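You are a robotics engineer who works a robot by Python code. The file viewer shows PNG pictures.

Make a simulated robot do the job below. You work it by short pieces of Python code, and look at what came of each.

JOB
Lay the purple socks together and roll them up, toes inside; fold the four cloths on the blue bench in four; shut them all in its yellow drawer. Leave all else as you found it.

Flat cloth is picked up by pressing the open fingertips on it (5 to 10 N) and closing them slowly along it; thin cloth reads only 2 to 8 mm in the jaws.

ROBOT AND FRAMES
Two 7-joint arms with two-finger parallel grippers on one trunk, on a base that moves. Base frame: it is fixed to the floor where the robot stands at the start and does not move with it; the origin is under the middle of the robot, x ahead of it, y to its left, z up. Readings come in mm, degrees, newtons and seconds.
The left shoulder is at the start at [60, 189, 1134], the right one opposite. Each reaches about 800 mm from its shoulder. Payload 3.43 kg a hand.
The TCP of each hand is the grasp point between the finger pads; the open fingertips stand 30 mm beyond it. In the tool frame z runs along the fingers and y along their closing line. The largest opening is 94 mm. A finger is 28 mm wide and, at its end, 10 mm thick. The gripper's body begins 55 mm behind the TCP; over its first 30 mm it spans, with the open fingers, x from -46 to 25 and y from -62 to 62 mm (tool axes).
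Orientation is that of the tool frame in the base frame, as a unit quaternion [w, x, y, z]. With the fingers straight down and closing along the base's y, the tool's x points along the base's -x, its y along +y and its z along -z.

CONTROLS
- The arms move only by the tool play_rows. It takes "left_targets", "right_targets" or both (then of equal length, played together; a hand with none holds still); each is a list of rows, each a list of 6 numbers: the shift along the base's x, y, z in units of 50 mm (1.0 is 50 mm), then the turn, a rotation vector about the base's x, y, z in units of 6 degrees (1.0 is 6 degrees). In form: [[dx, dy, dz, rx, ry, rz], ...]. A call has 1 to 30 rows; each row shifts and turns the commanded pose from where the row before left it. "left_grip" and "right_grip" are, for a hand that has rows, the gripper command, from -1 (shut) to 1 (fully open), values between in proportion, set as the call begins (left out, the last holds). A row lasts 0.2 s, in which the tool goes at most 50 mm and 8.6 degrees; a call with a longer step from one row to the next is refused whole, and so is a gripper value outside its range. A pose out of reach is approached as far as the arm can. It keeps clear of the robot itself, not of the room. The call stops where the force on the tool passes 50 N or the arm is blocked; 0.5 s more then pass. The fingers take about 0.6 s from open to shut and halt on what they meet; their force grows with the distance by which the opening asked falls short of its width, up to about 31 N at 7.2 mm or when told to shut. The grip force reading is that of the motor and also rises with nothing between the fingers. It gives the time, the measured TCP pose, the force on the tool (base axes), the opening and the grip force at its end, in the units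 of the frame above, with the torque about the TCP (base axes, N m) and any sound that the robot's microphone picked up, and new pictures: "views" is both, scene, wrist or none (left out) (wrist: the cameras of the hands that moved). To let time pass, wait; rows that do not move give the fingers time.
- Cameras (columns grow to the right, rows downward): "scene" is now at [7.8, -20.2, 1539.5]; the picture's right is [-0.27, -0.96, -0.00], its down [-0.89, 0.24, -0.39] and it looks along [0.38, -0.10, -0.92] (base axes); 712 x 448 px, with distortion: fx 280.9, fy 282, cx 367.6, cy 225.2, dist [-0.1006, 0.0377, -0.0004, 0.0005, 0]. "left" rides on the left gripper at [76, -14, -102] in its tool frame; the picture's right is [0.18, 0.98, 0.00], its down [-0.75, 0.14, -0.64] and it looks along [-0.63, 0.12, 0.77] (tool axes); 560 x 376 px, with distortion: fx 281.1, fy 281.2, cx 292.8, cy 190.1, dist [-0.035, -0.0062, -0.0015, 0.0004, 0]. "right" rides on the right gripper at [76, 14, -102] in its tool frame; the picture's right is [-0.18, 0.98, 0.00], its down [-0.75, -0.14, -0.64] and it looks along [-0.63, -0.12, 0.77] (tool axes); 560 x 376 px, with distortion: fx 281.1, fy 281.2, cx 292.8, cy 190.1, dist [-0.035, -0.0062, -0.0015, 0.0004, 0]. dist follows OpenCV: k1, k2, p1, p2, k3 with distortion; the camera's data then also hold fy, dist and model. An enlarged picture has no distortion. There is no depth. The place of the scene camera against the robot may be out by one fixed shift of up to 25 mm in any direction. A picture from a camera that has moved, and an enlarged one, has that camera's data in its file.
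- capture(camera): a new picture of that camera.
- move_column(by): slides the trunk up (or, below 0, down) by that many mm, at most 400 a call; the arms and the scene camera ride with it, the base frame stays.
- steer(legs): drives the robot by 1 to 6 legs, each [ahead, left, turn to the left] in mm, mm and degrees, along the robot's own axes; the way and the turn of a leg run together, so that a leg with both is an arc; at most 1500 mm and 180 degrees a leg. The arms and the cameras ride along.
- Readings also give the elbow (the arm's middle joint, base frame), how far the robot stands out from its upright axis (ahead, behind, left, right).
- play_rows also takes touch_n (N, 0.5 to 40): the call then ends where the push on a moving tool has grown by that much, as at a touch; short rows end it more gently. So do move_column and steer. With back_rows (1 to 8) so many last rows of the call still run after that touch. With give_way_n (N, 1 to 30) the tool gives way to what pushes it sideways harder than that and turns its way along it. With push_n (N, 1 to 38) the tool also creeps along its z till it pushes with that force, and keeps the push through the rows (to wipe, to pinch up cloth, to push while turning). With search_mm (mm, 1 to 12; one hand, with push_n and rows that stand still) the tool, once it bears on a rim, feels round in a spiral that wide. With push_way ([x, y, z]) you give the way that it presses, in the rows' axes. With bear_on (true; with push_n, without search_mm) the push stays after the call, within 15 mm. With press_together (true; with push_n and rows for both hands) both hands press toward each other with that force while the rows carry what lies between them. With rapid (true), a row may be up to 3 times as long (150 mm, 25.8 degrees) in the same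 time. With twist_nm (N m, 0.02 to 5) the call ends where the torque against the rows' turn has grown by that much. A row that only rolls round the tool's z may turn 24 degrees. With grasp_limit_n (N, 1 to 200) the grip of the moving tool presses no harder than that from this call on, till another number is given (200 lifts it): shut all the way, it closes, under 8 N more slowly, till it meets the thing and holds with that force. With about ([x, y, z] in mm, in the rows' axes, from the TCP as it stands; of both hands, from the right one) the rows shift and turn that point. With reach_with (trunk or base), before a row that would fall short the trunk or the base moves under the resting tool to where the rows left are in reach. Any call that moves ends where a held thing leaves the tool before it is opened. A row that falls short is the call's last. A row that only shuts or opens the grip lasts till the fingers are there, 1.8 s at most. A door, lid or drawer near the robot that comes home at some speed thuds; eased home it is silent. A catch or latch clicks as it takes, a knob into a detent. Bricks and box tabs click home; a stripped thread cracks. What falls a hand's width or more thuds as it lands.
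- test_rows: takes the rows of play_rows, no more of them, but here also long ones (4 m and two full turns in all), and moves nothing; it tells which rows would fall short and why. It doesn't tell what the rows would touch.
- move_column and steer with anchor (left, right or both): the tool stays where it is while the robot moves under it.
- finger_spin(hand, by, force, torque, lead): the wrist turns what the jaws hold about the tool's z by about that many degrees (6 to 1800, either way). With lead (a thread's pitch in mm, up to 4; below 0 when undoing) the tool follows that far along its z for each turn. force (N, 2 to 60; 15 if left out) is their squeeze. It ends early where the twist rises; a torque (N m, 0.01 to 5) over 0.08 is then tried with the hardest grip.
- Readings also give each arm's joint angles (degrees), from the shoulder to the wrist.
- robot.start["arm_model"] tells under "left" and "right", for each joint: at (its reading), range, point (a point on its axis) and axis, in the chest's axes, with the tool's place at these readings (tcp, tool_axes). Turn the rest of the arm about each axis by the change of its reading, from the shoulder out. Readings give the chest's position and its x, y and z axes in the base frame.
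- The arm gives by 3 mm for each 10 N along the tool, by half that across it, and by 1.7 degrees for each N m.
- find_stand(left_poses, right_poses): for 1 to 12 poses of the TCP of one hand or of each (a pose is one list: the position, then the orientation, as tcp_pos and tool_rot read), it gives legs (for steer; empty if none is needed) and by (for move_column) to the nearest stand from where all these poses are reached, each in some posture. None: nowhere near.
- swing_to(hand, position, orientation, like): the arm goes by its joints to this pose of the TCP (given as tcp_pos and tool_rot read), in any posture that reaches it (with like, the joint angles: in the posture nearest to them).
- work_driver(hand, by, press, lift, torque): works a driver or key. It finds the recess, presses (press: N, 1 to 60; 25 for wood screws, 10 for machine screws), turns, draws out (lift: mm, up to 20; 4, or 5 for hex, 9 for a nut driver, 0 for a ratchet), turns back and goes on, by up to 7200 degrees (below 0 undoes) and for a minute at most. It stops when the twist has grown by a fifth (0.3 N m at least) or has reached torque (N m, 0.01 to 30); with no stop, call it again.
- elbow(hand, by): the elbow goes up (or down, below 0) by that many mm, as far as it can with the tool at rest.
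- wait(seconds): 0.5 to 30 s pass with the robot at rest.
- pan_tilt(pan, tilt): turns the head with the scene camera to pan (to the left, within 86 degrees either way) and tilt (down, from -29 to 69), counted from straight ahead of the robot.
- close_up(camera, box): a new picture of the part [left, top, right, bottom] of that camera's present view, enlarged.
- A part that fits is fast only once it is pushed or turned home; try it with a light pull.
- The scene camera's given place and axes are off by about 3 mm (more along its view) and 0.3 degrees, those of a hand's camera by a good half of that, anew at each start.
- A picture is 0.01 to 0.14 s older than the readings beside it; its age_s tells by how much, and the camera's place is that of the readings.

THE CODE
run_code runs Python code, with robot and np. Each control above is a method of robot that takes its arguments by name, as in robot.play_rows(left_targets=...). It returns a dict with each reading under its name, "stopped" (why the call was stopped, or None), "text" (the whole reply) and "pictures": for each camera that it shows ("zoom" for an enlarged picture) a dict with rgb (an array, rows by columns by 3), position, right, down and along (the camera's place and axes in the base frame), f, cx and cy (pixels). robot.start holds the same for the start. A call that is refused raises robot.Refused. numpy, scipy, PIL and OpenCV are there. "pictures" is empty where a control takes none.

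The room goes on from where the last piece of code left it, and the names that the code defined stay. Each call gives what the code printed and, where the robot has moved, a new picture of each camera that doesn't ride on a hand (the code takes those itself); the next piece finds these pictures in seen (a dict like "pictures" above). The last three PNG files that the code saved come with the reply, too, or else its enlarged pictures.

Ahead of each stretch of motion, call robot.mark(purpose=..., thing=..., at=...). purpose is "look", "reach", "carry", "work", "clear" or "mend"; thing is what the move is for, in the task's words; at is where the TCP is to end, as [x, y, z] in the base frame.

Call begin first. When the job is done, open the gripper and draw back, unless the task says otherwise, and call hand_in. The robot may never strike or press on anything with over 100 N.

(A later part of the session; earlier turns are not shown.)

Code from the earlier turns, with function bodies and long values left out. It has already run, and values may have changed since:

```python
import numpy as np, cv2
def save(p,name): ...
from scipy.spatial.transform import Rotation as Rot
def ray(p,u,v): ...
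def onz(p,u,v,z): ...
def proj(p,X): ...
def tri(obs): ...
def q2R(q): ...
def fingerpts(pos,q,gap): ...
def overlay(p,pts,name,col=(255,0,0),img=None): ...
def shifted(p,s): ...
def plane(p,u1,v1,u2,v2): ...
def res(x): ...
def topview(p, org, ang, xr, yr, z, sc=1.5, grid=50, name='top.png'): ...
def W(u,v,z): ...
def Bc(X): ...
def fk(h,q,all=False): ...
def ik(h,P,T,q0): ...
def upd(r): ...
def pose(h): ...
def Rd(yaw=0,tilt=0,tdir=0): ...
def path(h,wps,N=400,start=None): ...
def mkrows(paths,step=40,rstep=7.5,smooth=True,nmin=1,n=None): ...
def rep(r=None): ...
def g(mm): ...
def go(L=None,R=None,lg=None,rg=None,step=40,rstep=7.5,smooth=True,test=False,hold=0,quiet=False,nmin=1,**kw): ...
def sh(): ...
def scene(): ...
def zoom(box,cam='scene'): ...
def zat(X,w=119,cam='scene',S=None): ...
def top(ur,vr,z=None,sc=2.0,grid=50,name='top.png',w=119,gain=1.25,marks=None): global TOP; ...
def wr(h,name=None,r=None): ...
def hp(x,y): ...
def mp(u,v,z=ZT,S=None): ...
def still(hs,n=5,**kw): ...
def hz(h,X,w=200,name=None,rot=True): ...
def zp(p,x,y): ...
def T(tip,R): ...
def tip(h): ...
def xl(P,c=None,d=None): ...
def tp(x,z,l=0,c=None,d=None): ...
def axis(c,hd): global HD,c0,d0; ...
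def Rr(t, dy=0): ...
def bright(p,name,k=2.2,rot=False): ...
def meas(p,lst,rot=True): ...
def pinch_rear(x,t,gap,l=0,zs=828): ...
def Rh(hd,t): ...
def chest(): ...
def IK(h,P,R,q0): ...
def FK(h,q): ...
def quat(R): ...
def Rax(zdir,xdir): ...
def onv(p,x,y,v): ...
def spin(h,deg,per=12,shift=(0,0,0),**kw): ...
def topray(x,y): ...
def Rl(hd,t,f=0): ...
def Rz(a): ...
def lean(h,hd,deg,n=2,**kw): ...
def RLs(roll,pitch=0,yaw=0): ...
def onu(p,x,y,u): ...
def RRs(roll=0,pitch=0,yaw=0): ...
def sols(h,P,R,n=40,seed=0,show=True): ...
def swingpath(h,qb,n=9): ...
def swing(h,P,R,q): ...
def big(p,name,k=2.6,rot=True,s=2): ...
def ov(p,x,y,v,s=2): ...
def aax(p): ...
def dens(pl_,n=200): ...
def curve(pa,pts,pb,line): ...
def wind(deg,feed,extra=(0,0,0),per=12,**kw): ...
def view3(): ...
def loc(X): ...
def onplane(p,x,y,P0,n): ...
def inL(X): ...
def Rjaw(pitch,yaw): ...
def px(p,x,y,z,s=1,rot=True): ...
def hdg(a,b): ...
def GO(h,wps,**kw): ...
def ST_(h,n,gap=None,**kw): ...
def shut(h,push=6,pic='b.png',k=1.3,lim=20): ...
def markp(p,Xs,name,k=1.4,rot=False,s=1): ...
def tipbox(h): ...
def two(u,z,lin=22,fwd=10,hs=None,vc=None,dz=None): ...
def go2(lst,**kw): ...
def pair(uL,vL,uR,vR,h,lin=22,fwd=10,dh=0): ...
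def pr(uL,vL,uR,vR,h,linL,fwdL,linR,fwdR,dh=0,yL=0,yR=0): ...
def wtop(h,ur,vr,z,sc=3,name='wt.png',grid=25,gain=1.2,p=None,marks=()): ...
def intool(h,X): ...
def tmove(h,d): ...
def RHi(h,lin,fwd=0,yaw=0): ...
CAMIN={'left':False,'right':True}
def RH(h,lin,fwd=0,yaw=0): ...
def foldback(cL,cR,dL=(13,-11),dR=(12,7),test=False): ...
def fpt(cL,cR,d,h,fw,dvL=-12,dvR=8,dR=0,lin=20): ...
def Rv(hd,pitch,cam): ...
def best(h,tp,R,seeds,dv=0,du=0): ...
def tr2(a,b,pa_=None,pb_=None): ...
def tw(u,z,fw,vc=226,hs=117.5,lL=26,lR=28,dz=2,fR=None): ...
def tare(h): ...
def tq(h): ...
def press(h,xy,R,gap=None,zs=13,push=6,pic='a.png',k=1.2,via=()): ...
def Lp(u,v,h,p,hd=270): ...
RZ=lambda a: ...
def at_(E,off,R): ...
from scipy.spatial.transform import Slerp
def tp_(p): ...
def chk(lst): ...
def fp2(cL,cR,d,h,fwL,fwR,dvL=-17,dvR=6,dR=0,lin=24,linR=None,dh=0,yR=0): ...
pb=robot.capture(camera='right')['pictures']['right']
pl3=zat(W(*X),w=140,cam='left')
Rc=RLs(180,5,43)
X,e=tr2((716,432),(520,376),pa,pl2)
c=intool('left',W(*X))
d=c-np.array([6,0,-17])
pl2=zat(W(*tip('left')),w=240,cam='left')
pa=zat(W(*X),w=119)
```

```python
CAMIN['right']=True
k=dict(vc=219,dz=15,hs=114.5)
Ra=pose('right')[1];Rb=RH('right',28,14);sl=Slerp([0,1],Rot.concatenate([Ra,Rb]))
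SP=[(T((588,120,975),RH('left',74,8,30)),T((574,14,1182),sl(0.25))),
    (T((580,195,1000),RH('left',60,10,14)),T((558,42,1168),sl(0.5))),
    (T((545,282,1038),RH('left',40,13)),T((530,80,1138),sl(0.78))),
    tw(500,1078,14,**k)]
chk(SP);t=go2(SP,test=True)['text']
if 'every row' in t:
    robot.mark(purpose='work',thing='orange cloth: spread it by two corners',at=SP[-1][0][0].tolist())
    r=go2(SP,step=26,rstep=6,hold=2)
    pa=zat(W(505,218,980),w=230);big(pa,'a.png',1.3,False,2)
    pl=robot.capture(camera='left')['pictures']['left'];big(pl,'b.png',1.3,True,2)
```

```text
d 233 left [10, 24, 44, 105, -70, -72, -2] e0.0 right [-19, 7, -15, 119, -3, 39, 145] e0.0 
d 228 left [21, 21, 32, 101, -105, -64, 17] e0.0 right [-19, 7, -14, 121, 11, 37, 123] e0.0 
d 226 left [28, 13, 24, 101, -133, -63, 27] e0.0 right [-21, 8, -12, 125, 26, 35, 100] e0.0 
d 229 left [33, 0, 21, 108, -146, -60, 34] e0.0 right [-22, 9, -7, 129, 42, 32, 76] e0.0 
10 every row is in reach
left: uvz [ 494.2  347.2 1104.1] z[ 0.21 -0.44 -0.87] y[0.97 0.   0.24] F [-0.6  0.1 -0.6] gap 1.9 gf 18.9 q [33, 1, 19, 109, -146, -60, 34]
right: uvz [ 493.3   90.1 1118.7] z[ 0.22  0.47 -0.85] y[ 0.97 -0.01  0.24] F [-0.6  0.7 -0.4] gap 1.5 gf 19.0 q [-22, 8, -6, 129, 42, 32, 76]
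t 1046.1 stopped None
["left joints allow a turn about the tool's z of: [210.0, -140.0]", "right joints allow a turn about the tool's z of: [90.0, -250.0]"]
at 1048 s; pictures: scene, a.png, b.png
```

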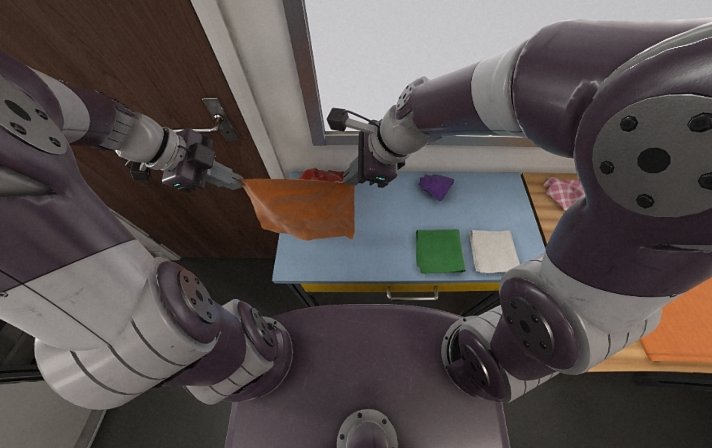

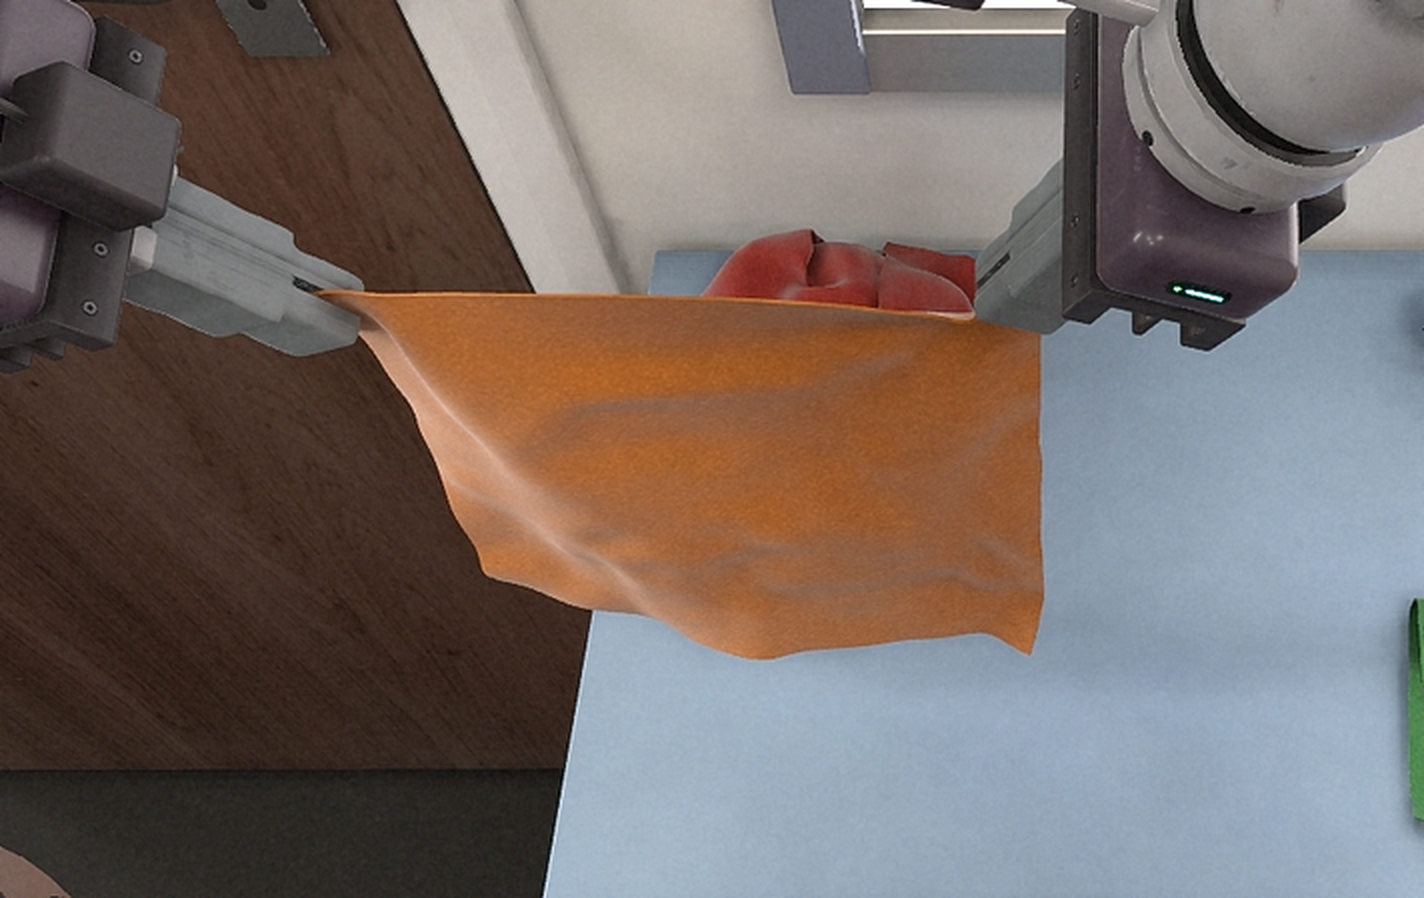

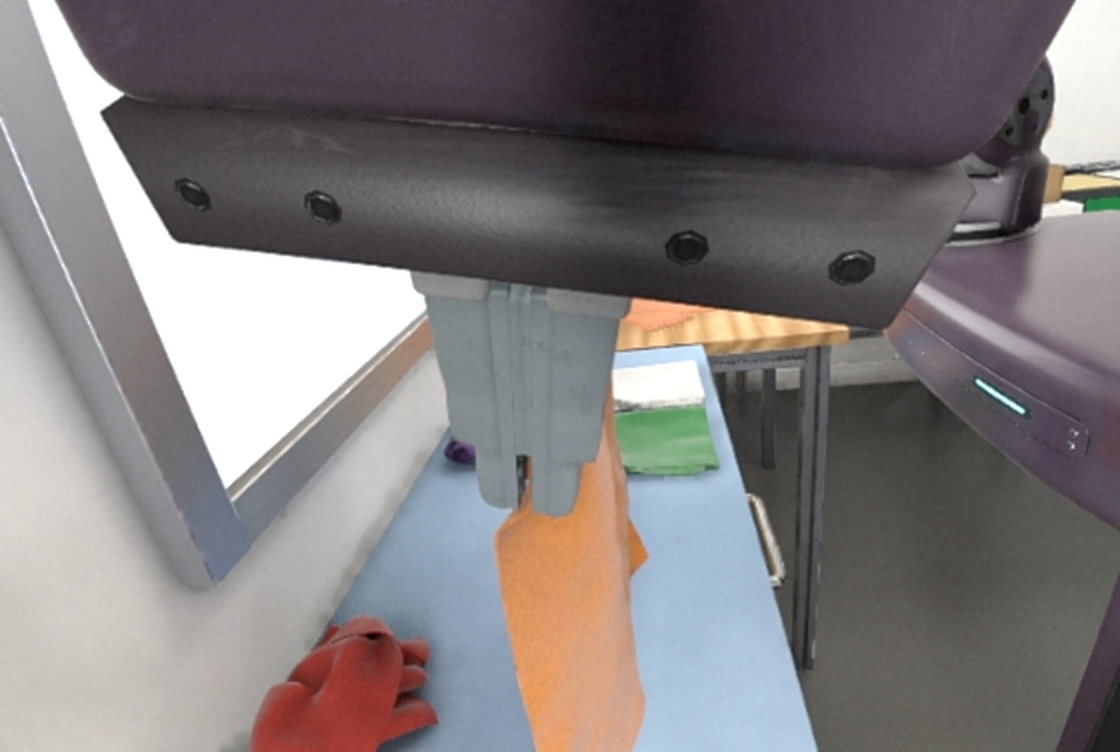

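```python
k=dict(vc=216.5,dz=17,hs=117,lL=40)
LAY=[tw(385,1065,6,**k),tw(362,1030,4,**k),tw(362,1008,4,**k)]
LAY2=[tw(440,1010,5,**k),tw(510,1008,6,**k),tw(600,917,8,**k)]
chk(LAY+LAY2);t=go2(LAY+LAY2,test=True)['text']
if 'every row' in t:
    robot.mark(purpose='work',thing='orange cloth: lay it flat',at=LAY2[-1][0][0].tolist())
    r=go2(LAY,step=22,hold=1)
    pa=zat(W(380,218,880),w=230);big(pa,'a.png',1.3,False,2)
    pl=robot.capture(camera='left')['pictures']['left'];big(pl,'b.png',1.3,True,2)
```

```text
d 235 left [50, -1, 22, 118, -150, -73, 21] e0.0 right [-30, -5, -5, 144, 42, 33, 85] e0.0 
d 235 left [53, 1, 26, 120, -152, -68, 17] e0.0 right [-32, -6, 2, 147, 52, 28, 76] e0.0 
d 235 left [53, 3, 28, 120, -151, -64, 15] e0.0 right [-32, -5, 8, 146, 62, 25, 65] e0.0 
d 235 left [42, 11, 25, 110, -145, -65, 22] e0.0 right [-23, 6, 6, 134, 55, 29, 64] e0.0 
d 235 left [36, 20, 22, 99, -142, -67, 28] e0.0 right [-19, 16, 4, 122, 49, 33, 66] e0.0 
d 235 left [30, 42, 21, 80, -136, -62, 28] e0.0 right [-15, 37, 7, 103, 58, 30, 53] e0.0 
12 every row is in reach
left: uvz [ 359.2  352.4 1030.9] z[ 0.06 -0.64 -0.76] y[ 1.   -0.    0.08] F [-0.7 -1.5 -0.6] gap 1.9 gf 18.9 q [53, 2, 28, 120, -152, -64, 14]
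right: uvz [ 359.3   85.8 1052.4] z[ 0.06  0.47 -0.88] y[1.   0.   0.07] F [-0.9  1.6  0. ] gap 1.5 gf 19.0 q [-33, -4, 4, 148, 60, 24, 67]
t 1051.3 stopped None
["left joints allow a turn about the tool's z of: [190.0, -160.0]", "right joints allow a turn about the tool's z of: [100.0, -240.0]"]
at 1054 s; pictures: scene, a.png, b.png
```

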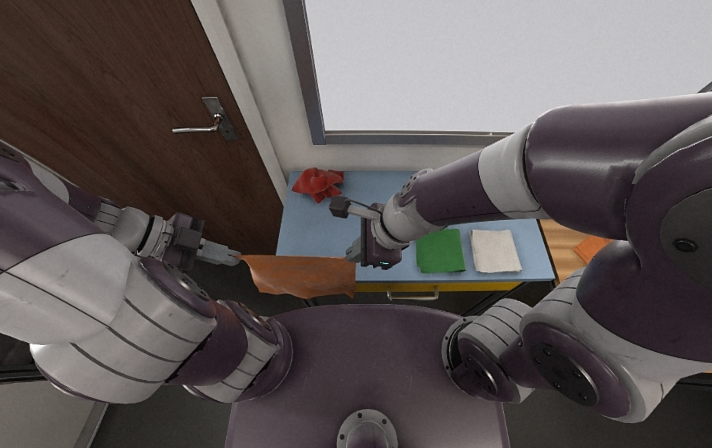

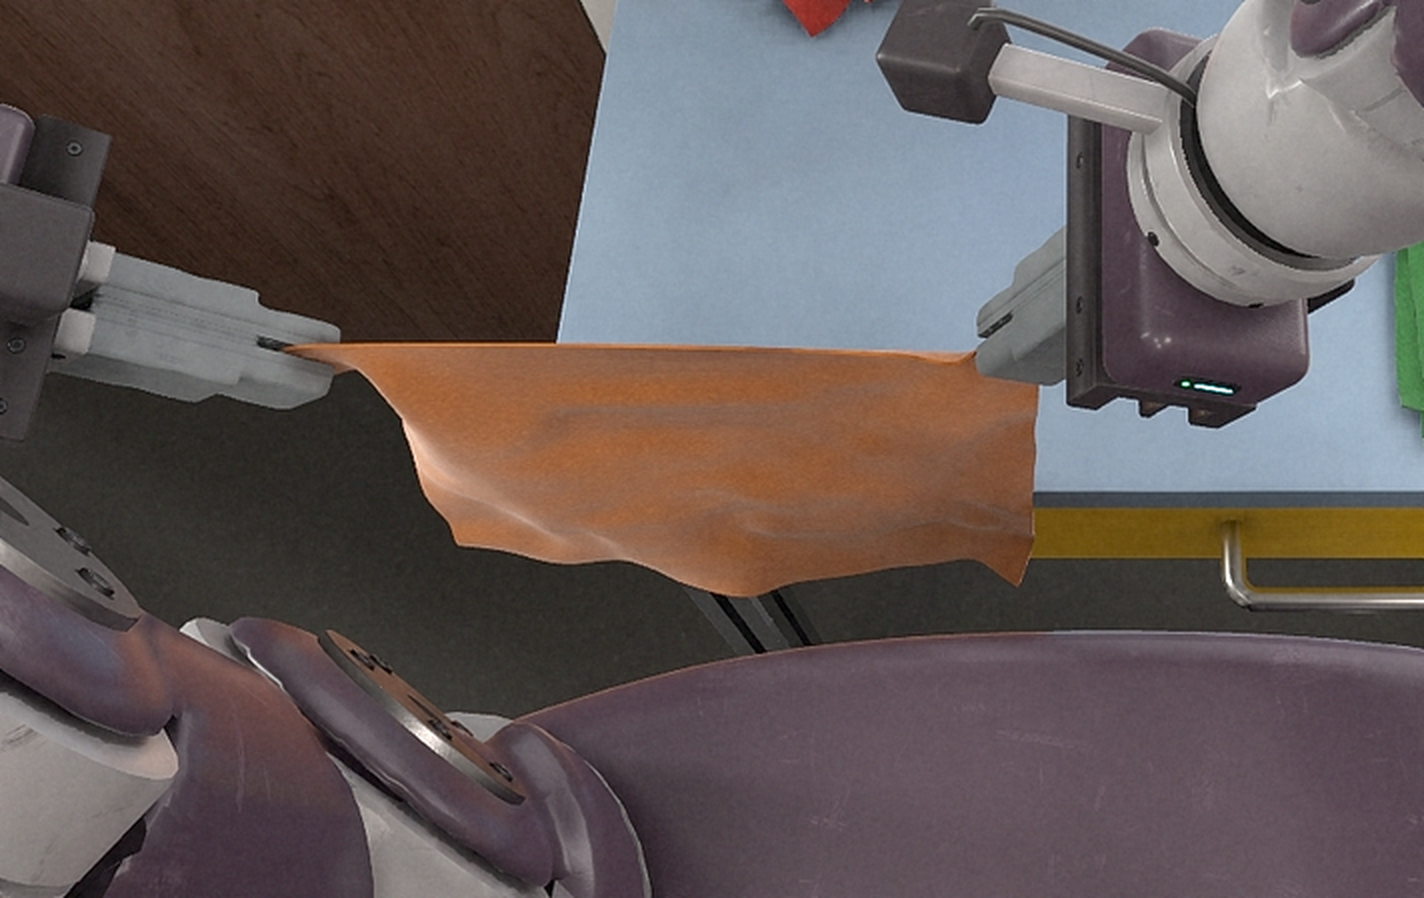

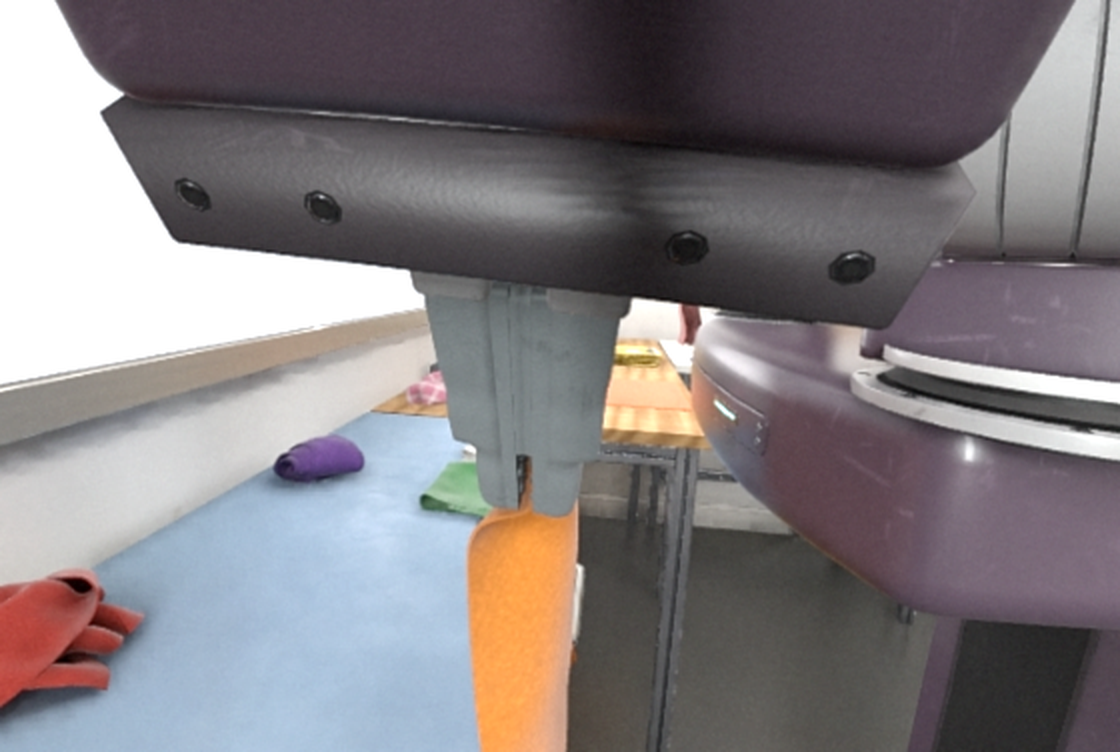

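```python
for p_,u_ in [((457,543),378),((457,543),365),((1020,585),350),((1020,585),362),((750,595),345),((283,348),362),((340,343),362),((960,353),362),((1038,385),362),((1033,540),362)]:
    print(p_,onu(pa,p_[0]/2,p_[1]/2,u_))
print(tip('left'),tip('right'))
pb=robot.capture(camera='right')['pictures']['right'];big(pb,'b.png',1.3,True,2)
```

```text
(457, 543) [378. 376. 743.]
(457, 543) [365. 360. 785.]
(1020, 585) [350. 106. 769.]
(1020, 585) [362. 108. 726.]
(750, 595) [345. 228. 771.]
(283, 348) [ 362.  341. 1010.]
(340, 343) [ 362.  320. 1015.]
(960, 353) [ 362.  116. 1005.]
(1038, 385) [362.  91. 977.]
(1033, 540) [362.  99. 798.]
[ 360.89146416  333.1543483  1007.96891467] [ 361.06630555   99.84649362 1025.93878744]
at 1054 s; pictures: b.png
```

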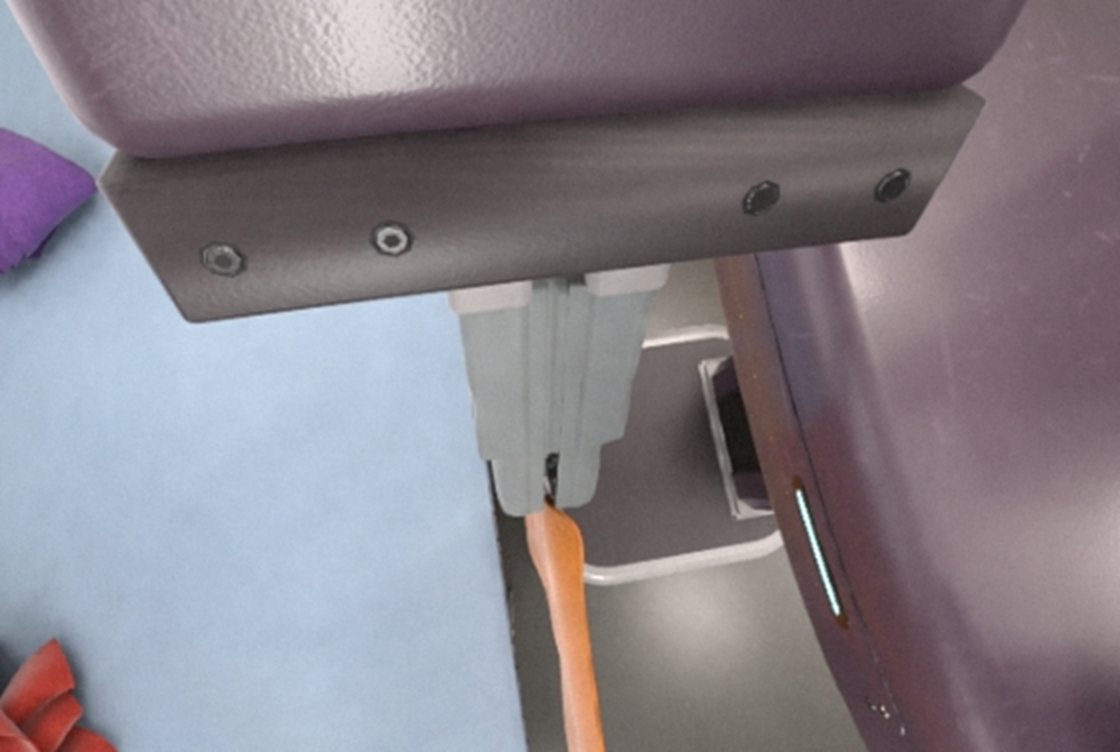

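```python
k=dict(vc=213,dz=22,hs=116.5,lL=40)
LAY2=[tw(440,1010,5,**k),tw(510,1008,6,**k),tw(600,917,8,**k)]
r=go2(LAY2,step=22,hold=1)
top((380,680),(40,400),z=800,sc=3,name='a.png')
pl=robot.capture(camera='left')['pictures']['left'];big(pl,'b.png',1.3,True,2)
pb=robot.capture(camera='right')['pictures']['right'];big(pb,'c.png',1.3,True,2)
```

```text
left: uvz [596.8 349.4 939.4] z[ 0.1  -0.64 -0.76] y[ 0.99 -0.    0.14] F [-0.6 -1.3 -0.2] gap 1.9 gf 19.1 q [29, 41, 21, 81, -136, -62, 28]
right: uvz [596.5  83.7 964.8] z[ 0.12  0.47 -0.87] y[0.99 0.   0.13] F [-0.7  2.4  0. ] gap 1.5 gf 19.4 q [-15, 36, 5, 104, 56, 31, 55]
t 1057.4 stopped None
["left joints allow a turn about the tool's z of: [200.0, -140.0]", "right joints allow a turn about the tool's z of: [120.0, -240.0]"]
at 1058 s; pictures: scene, a.png, b.png, c.png
```

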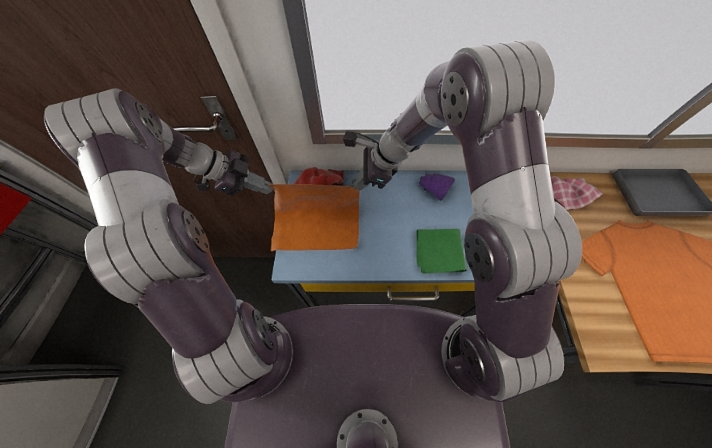

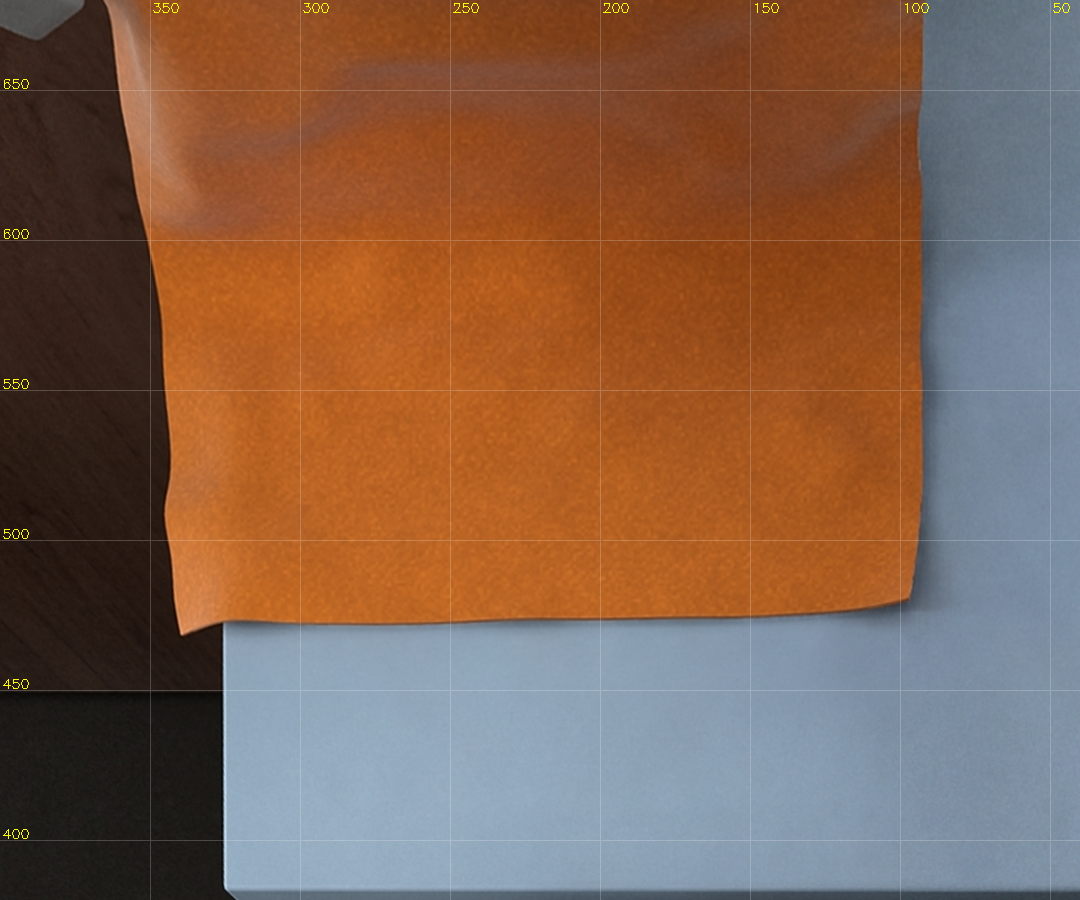

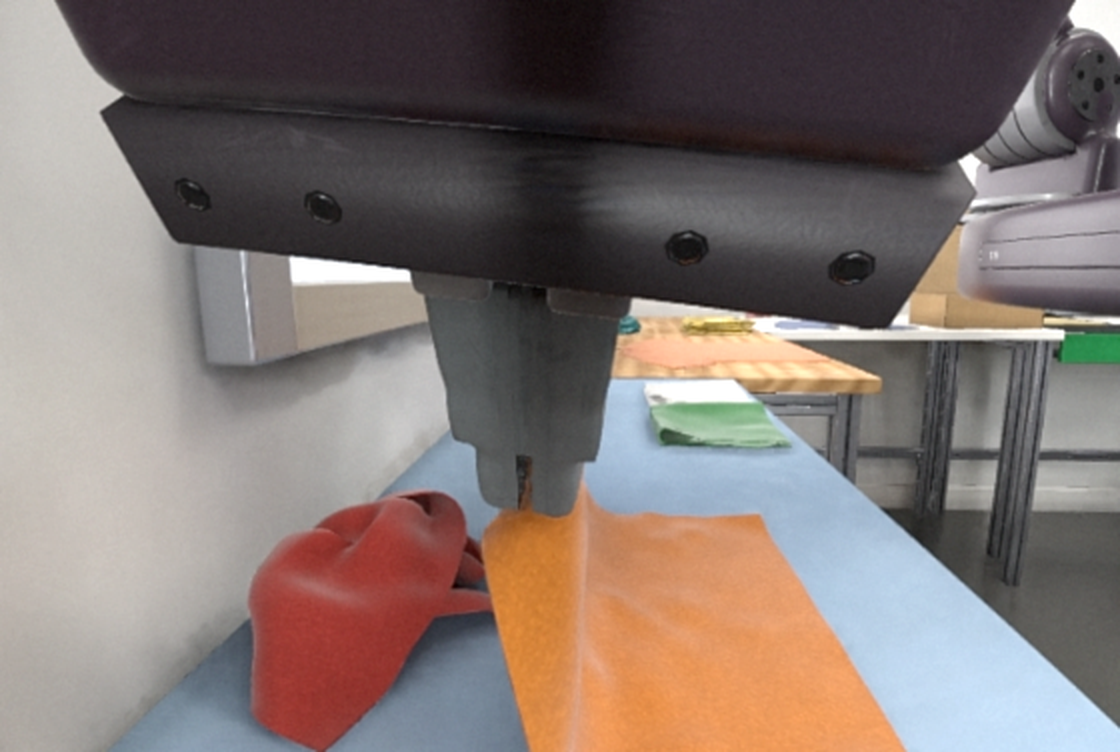

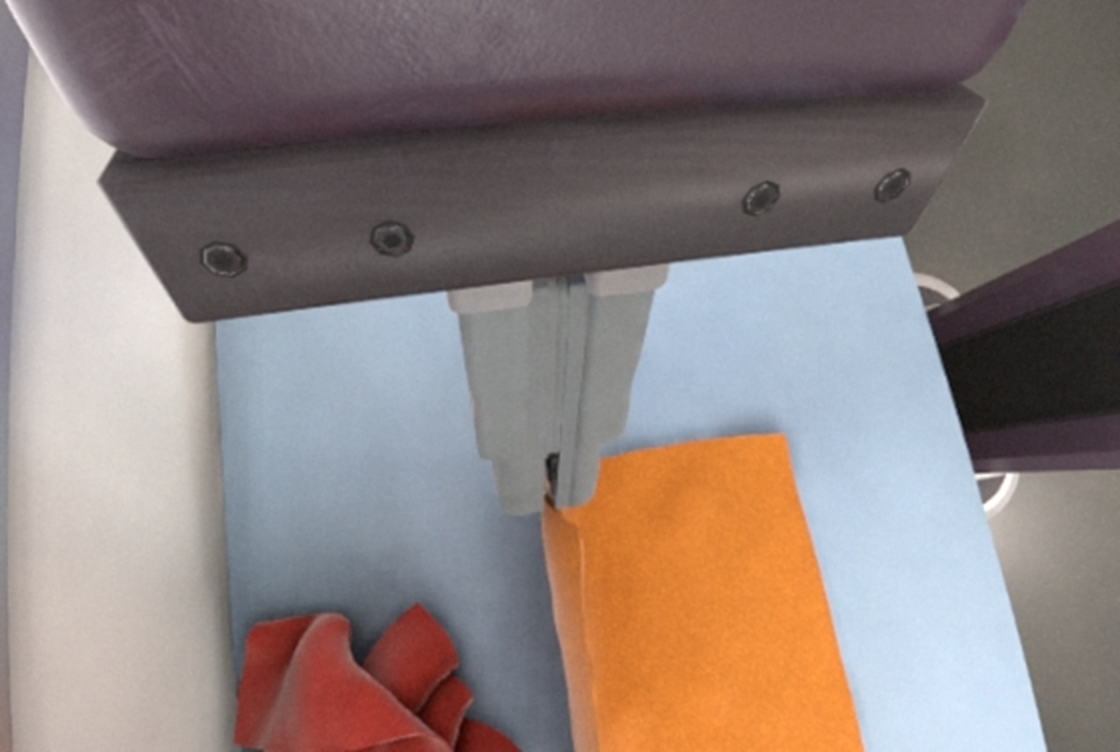

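```python
cL=(473,346);cR=(477,94)
kk=dict(dR=-5,dvL=-15,dvR=4.5,linR=25)
F=[fp2(cL,cR,99,96,12,12,lin=37,dh=11,**kk),fp2(cL,cR,65,62,16,16,lin=34,dh=7,**kk),fp2(cL,cR,24,19,22,22,lin=30,dh=1,**kk)]
chk(F);t=go2(F,test=True)['text']
if 'every row' in t:
    robot.mark(purpose='work',thing='orange cloth: first fold',at=F[-1][0][0].tolist())
    r=go2(F,step=16,hold=1)
    top((400,660),(40,400),z=802,sc=3,name='a.png')
    pl=zat(W(500,320,805),w=400,cam='left');big(pl,'b.png',1.3,True,2)
    pb=zat(W(510,105,805),w=400,cam='right');big(pb,'c.png',1.3,True,2)
```

```text
d 233 left [31, 35, 28, 88, -131, -53, 17] e0.0 right [-18, 29, 18, 107, 73, 21, 37] e0.0 
d 233 left [34, 30, 37, 93, -122, -44, 1] e0.0 right [-21, 13, 51, 95, 99, 19, 10] e0.0 
d 233 left [38, 24, 54, 93, -105, -38, -25] e0.0 right [-26, -6, 90, 78, 128, 18, -16] e0.0 
5 every row is in reach
left: uvz [488.5 345.6 841.4] z[ 0.33 -0.5  -0.8 ] y[0.93 0.01 0.37] F [-0.6 -0.2 -0.5] gap 1.9 gf 18.2 q [38, 28, 51, 95, -103, -38, -28]
right: uvz [487.4  85.6 848.8] z[ 0.33  0.42 -0.84] y[0.93 0.02 0.37] F [-0.1  1.4 -0.4] gap 1.5 gf 19.1 q [-26, 6, 76, 87, 143, 23, -31]
t 1061.2 stopped None
["left joints allow a turn about the tool's z of: [170.0, -210.0]", "right joints allow a turn about the tool's z of: [220.0, -160.0]"]
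at 1061 s; pictures: scene, a.png, b.png, c.png
```

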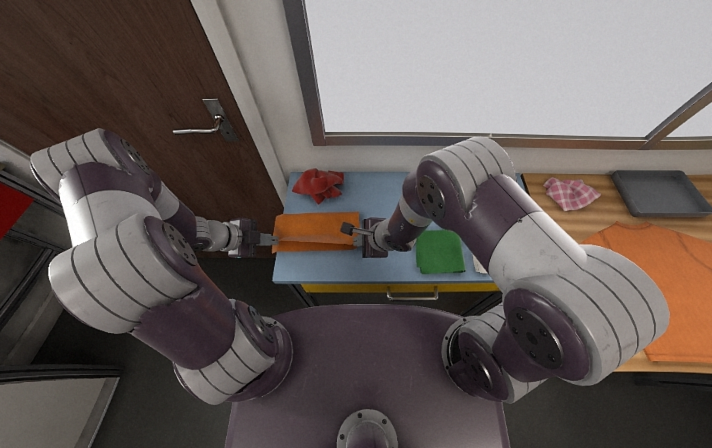

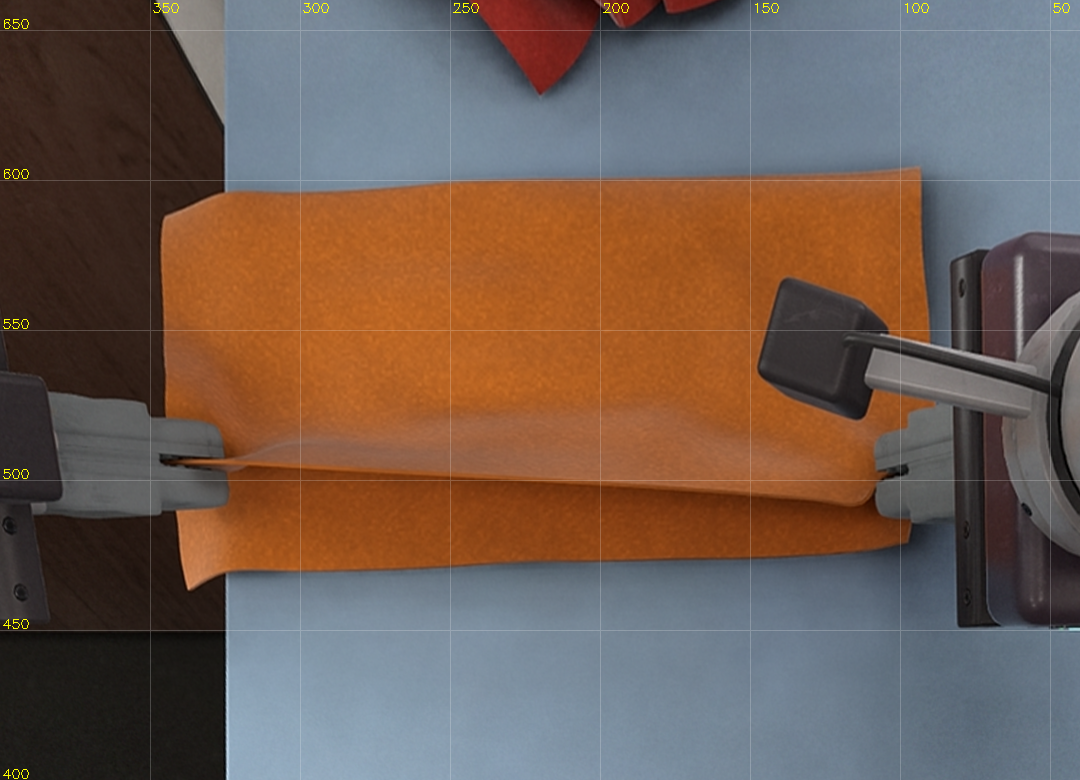

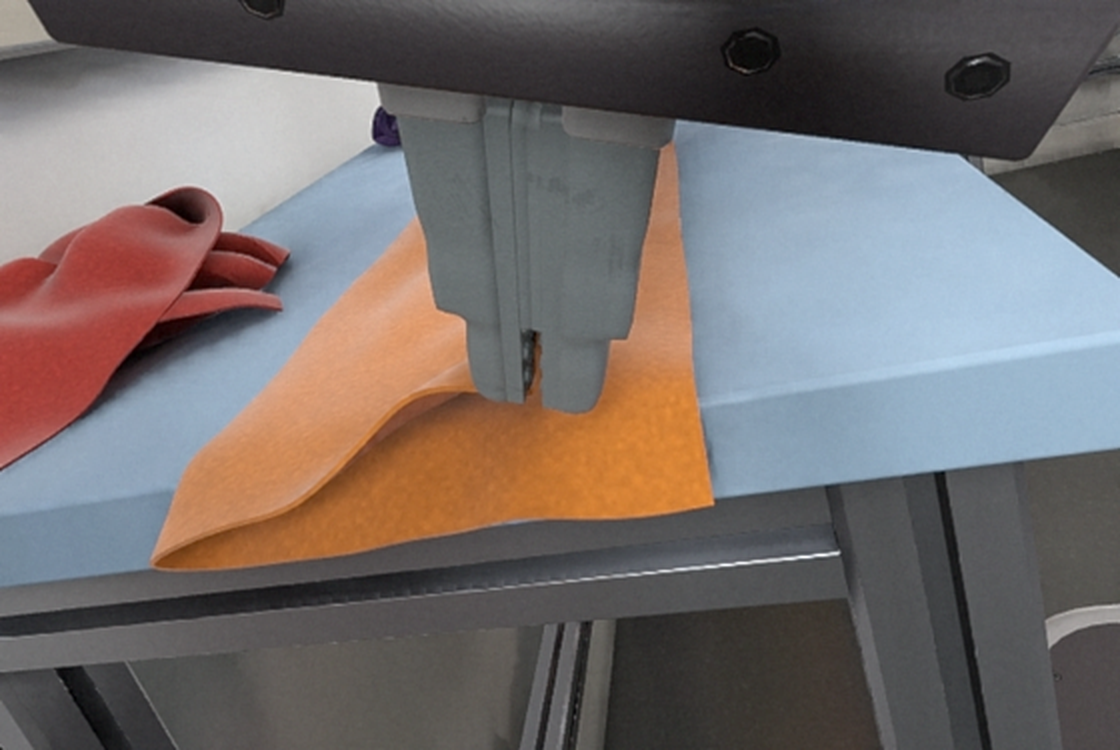

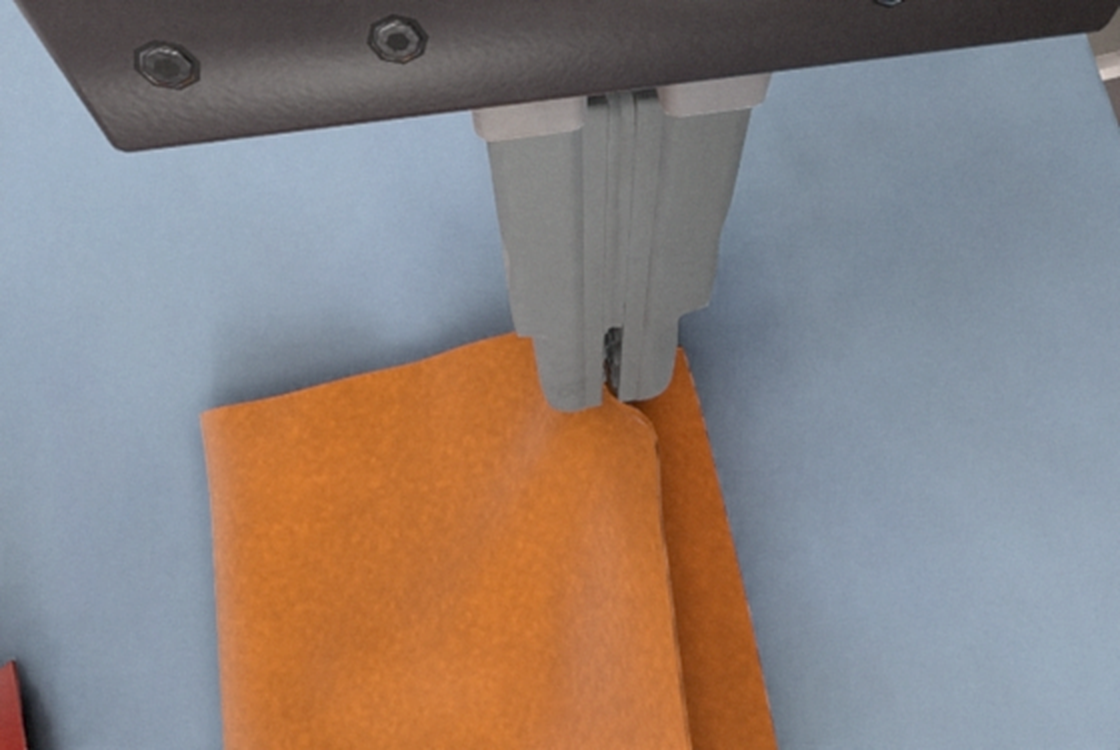

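```python
kk=dict(dR=-5,dvL=-15,dvR=4.5,linR=25,lin=30)
robot.mark(purpose='clear',thing='orange cloth',at=fp2(cL,cR,12,62,16,16,**kk)[0][0].tolist())
r=go2([fp2(cL,cR,21,21,23,23,**kk)],lg=26,rg=26,step=1.2,quiet=True)
r=go2([fp2(cL,cR,13,31,22,21,**{**kk,'dvL':-9,'dvR':-1}),fp2(cL,cR,11,62,16,14,**{**kk,'dvL':22,'dvR':-22})],step=14)
top((400,660),(40,400),z=802,sc=3,name='a.png')
pl=zat(W(520,330,800),w=400,cam='left');big(pl,'b.png',1.3,True,2)
pb=zat(W(520,105,805),w=400,cam='right');big(pb,'c.png',1.2,True,2)
```

```text
left: uvz [476.5 383.  884.6] z[ 0.25 -0.5  -0.83] y[0.96 0.02 0.28] F [-0.5 -0.1 -0.2] gap 25.8 gf 0.1 q [43, 27, 38, 101, -123, -40, -8]
right: uvz [477.6  59.8 891.5] z[ 0.21  0.43 -0.88] y[0.97 0.01 0.24] F [-0.3  0.7 -0.3] gap 25.6 gf 0.1 q [-19, 9, 54, 106, 116, 22, -9]
t 1064.2 stopped None
["left joints allow a turn about the tool's z of: [180.0, -190.0]", "right joints allow a turn about the tool's z of: [200.0, -210.0]"]
at 1064 s; pictures: scene, a.png, b.png, c.png
```

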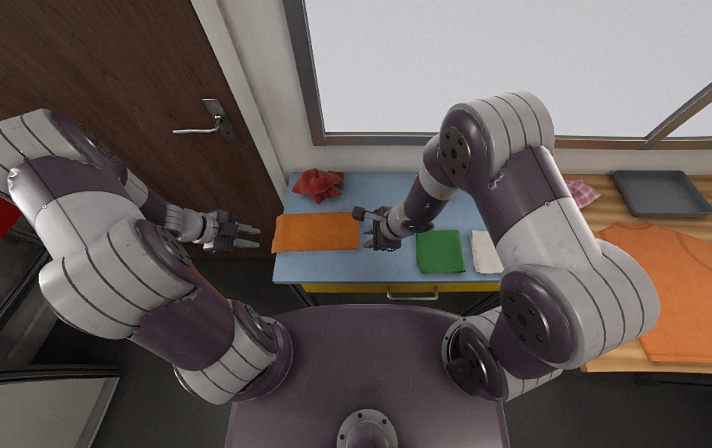

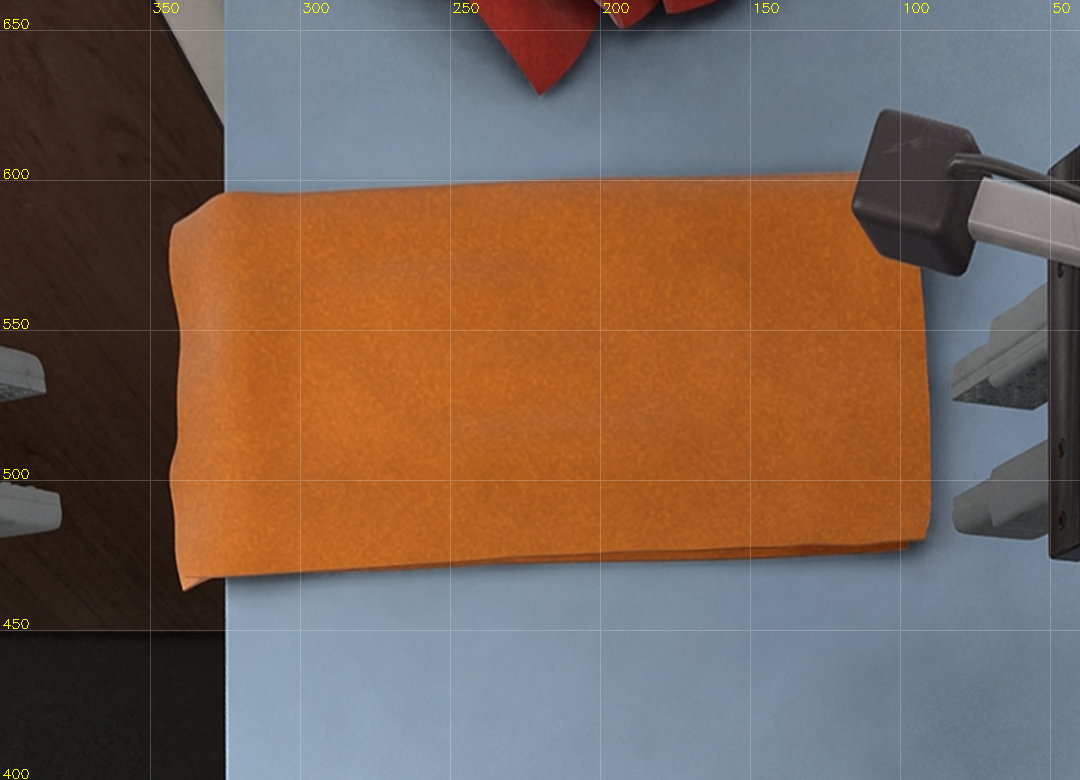

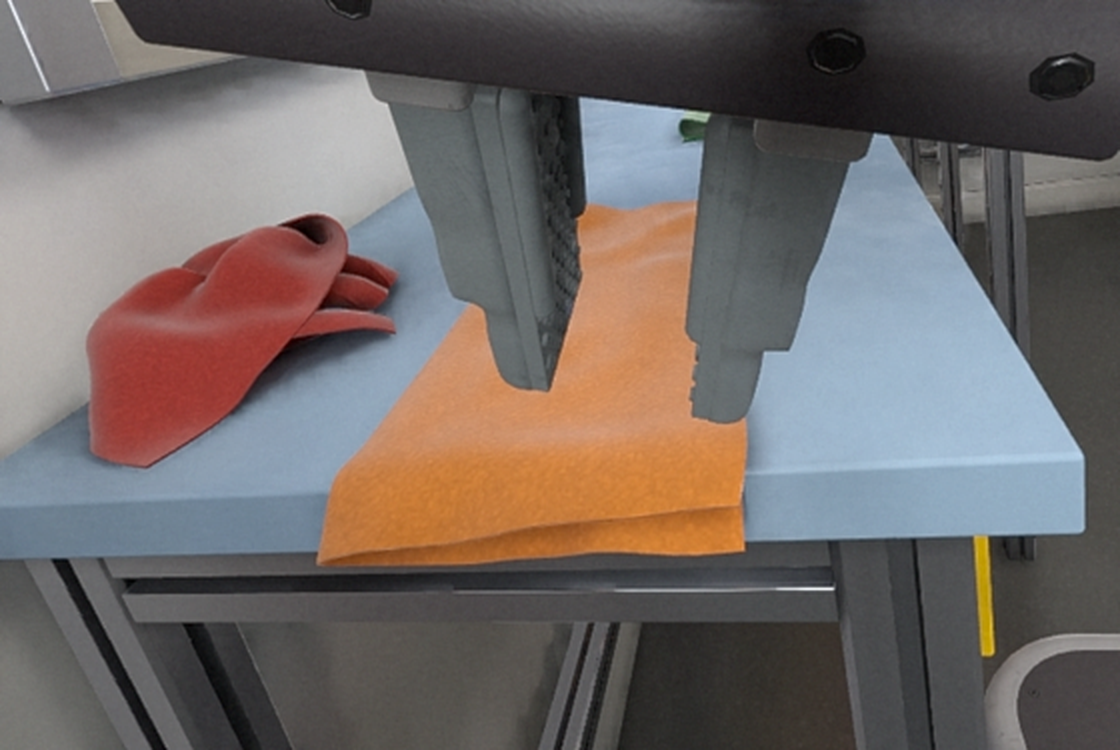

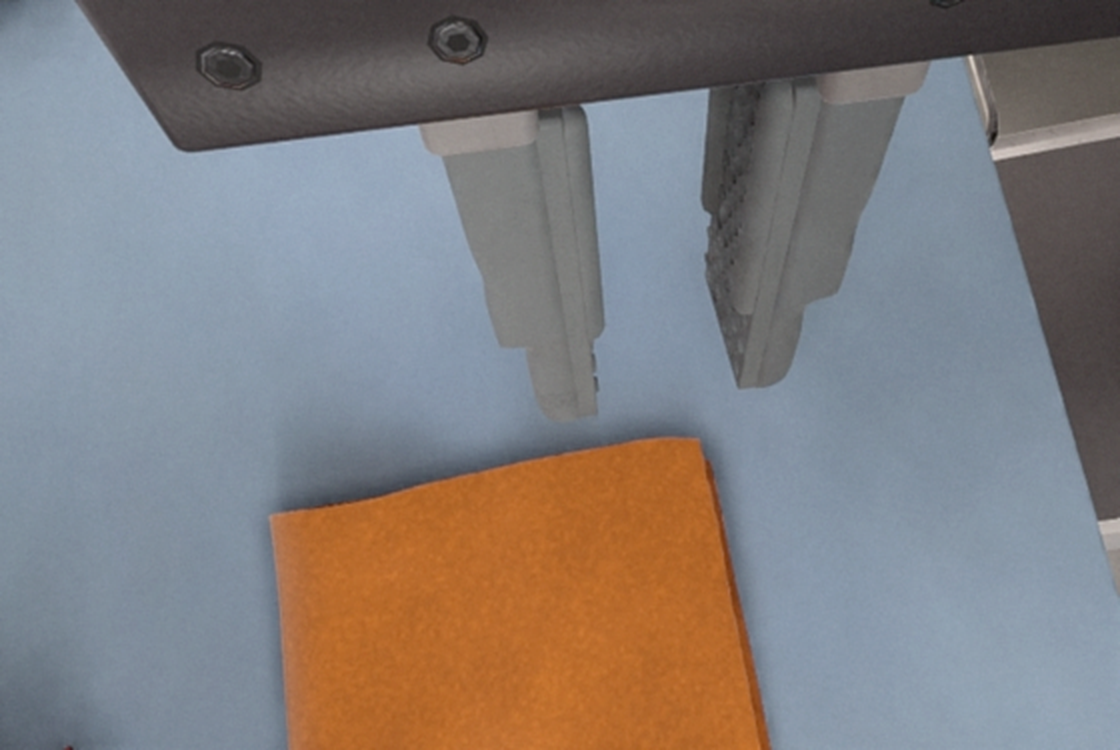

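```python
pa=zat(W(510,330,800),w=119);big(pa,'a.png',1.3,False,2)
S_=lambda u,v: (proj(pa,W(u,v,802))[0]*2).round(0)
print(S_(463,339),S_(468,338),S_(584,343),S_(500,343.5),S_(550,340),S_(525,341))
print('bottom corner',tr2(S_(463,339),(745,550),pa,pl))
print('top corner',tr2(S_(468,338),(741,506),pa,pl))
print('fold',tr2(S_(584,343),(318,563),pa,pl))
top_=[zp(pl,x/2,y/2) for x,y in [(318,563),(400,547),(480,536),(580,520),(660,511),(741,506)]]
bot_=[zp(pl,x/2,y/2) for x,y in [(318,564),(420,565),(520,560),(620,553),(680,555),(745,550)]]
pts=[S_(*p_)/2 for p_ in[(550,340),(525,341),(500,343.5)]]
for X,e in curve(pa,pts,pl,top_): print('t',Bc(X).round(1),e)
for X,e in curve(pa,pts,pl,bot_): print('b',Bc(X).round(1),e)
```

```text
[657. 610.] [665. 591.] [720. 185.] [664. 473.] [711. 298.] [691. 384.]
bottom corner (array([470.2, 345.1, 785.9]), [0.1, 0.1])
top corner (array([470.4, 340.2, 795.8]), [0.3, 0.3])
fold (array([592.6, 348.6, 787. ]), [0.5, 0.5])
t [557.2 344.6 789.7] [0.1, 0.1]
t [529.7 344.3 793.3] [0.0, 0.0]
t [502.3 345.2 797.7] [0.1, 0.1]
b [560.4 346.8 784. ] [0.1, 0.1]
b [534.  347.3 785.6] [0.1, 0.1]
b [506.6 348.7 788.7] [0.1, 0.1]
at 1064 s; pictures: a.png
```

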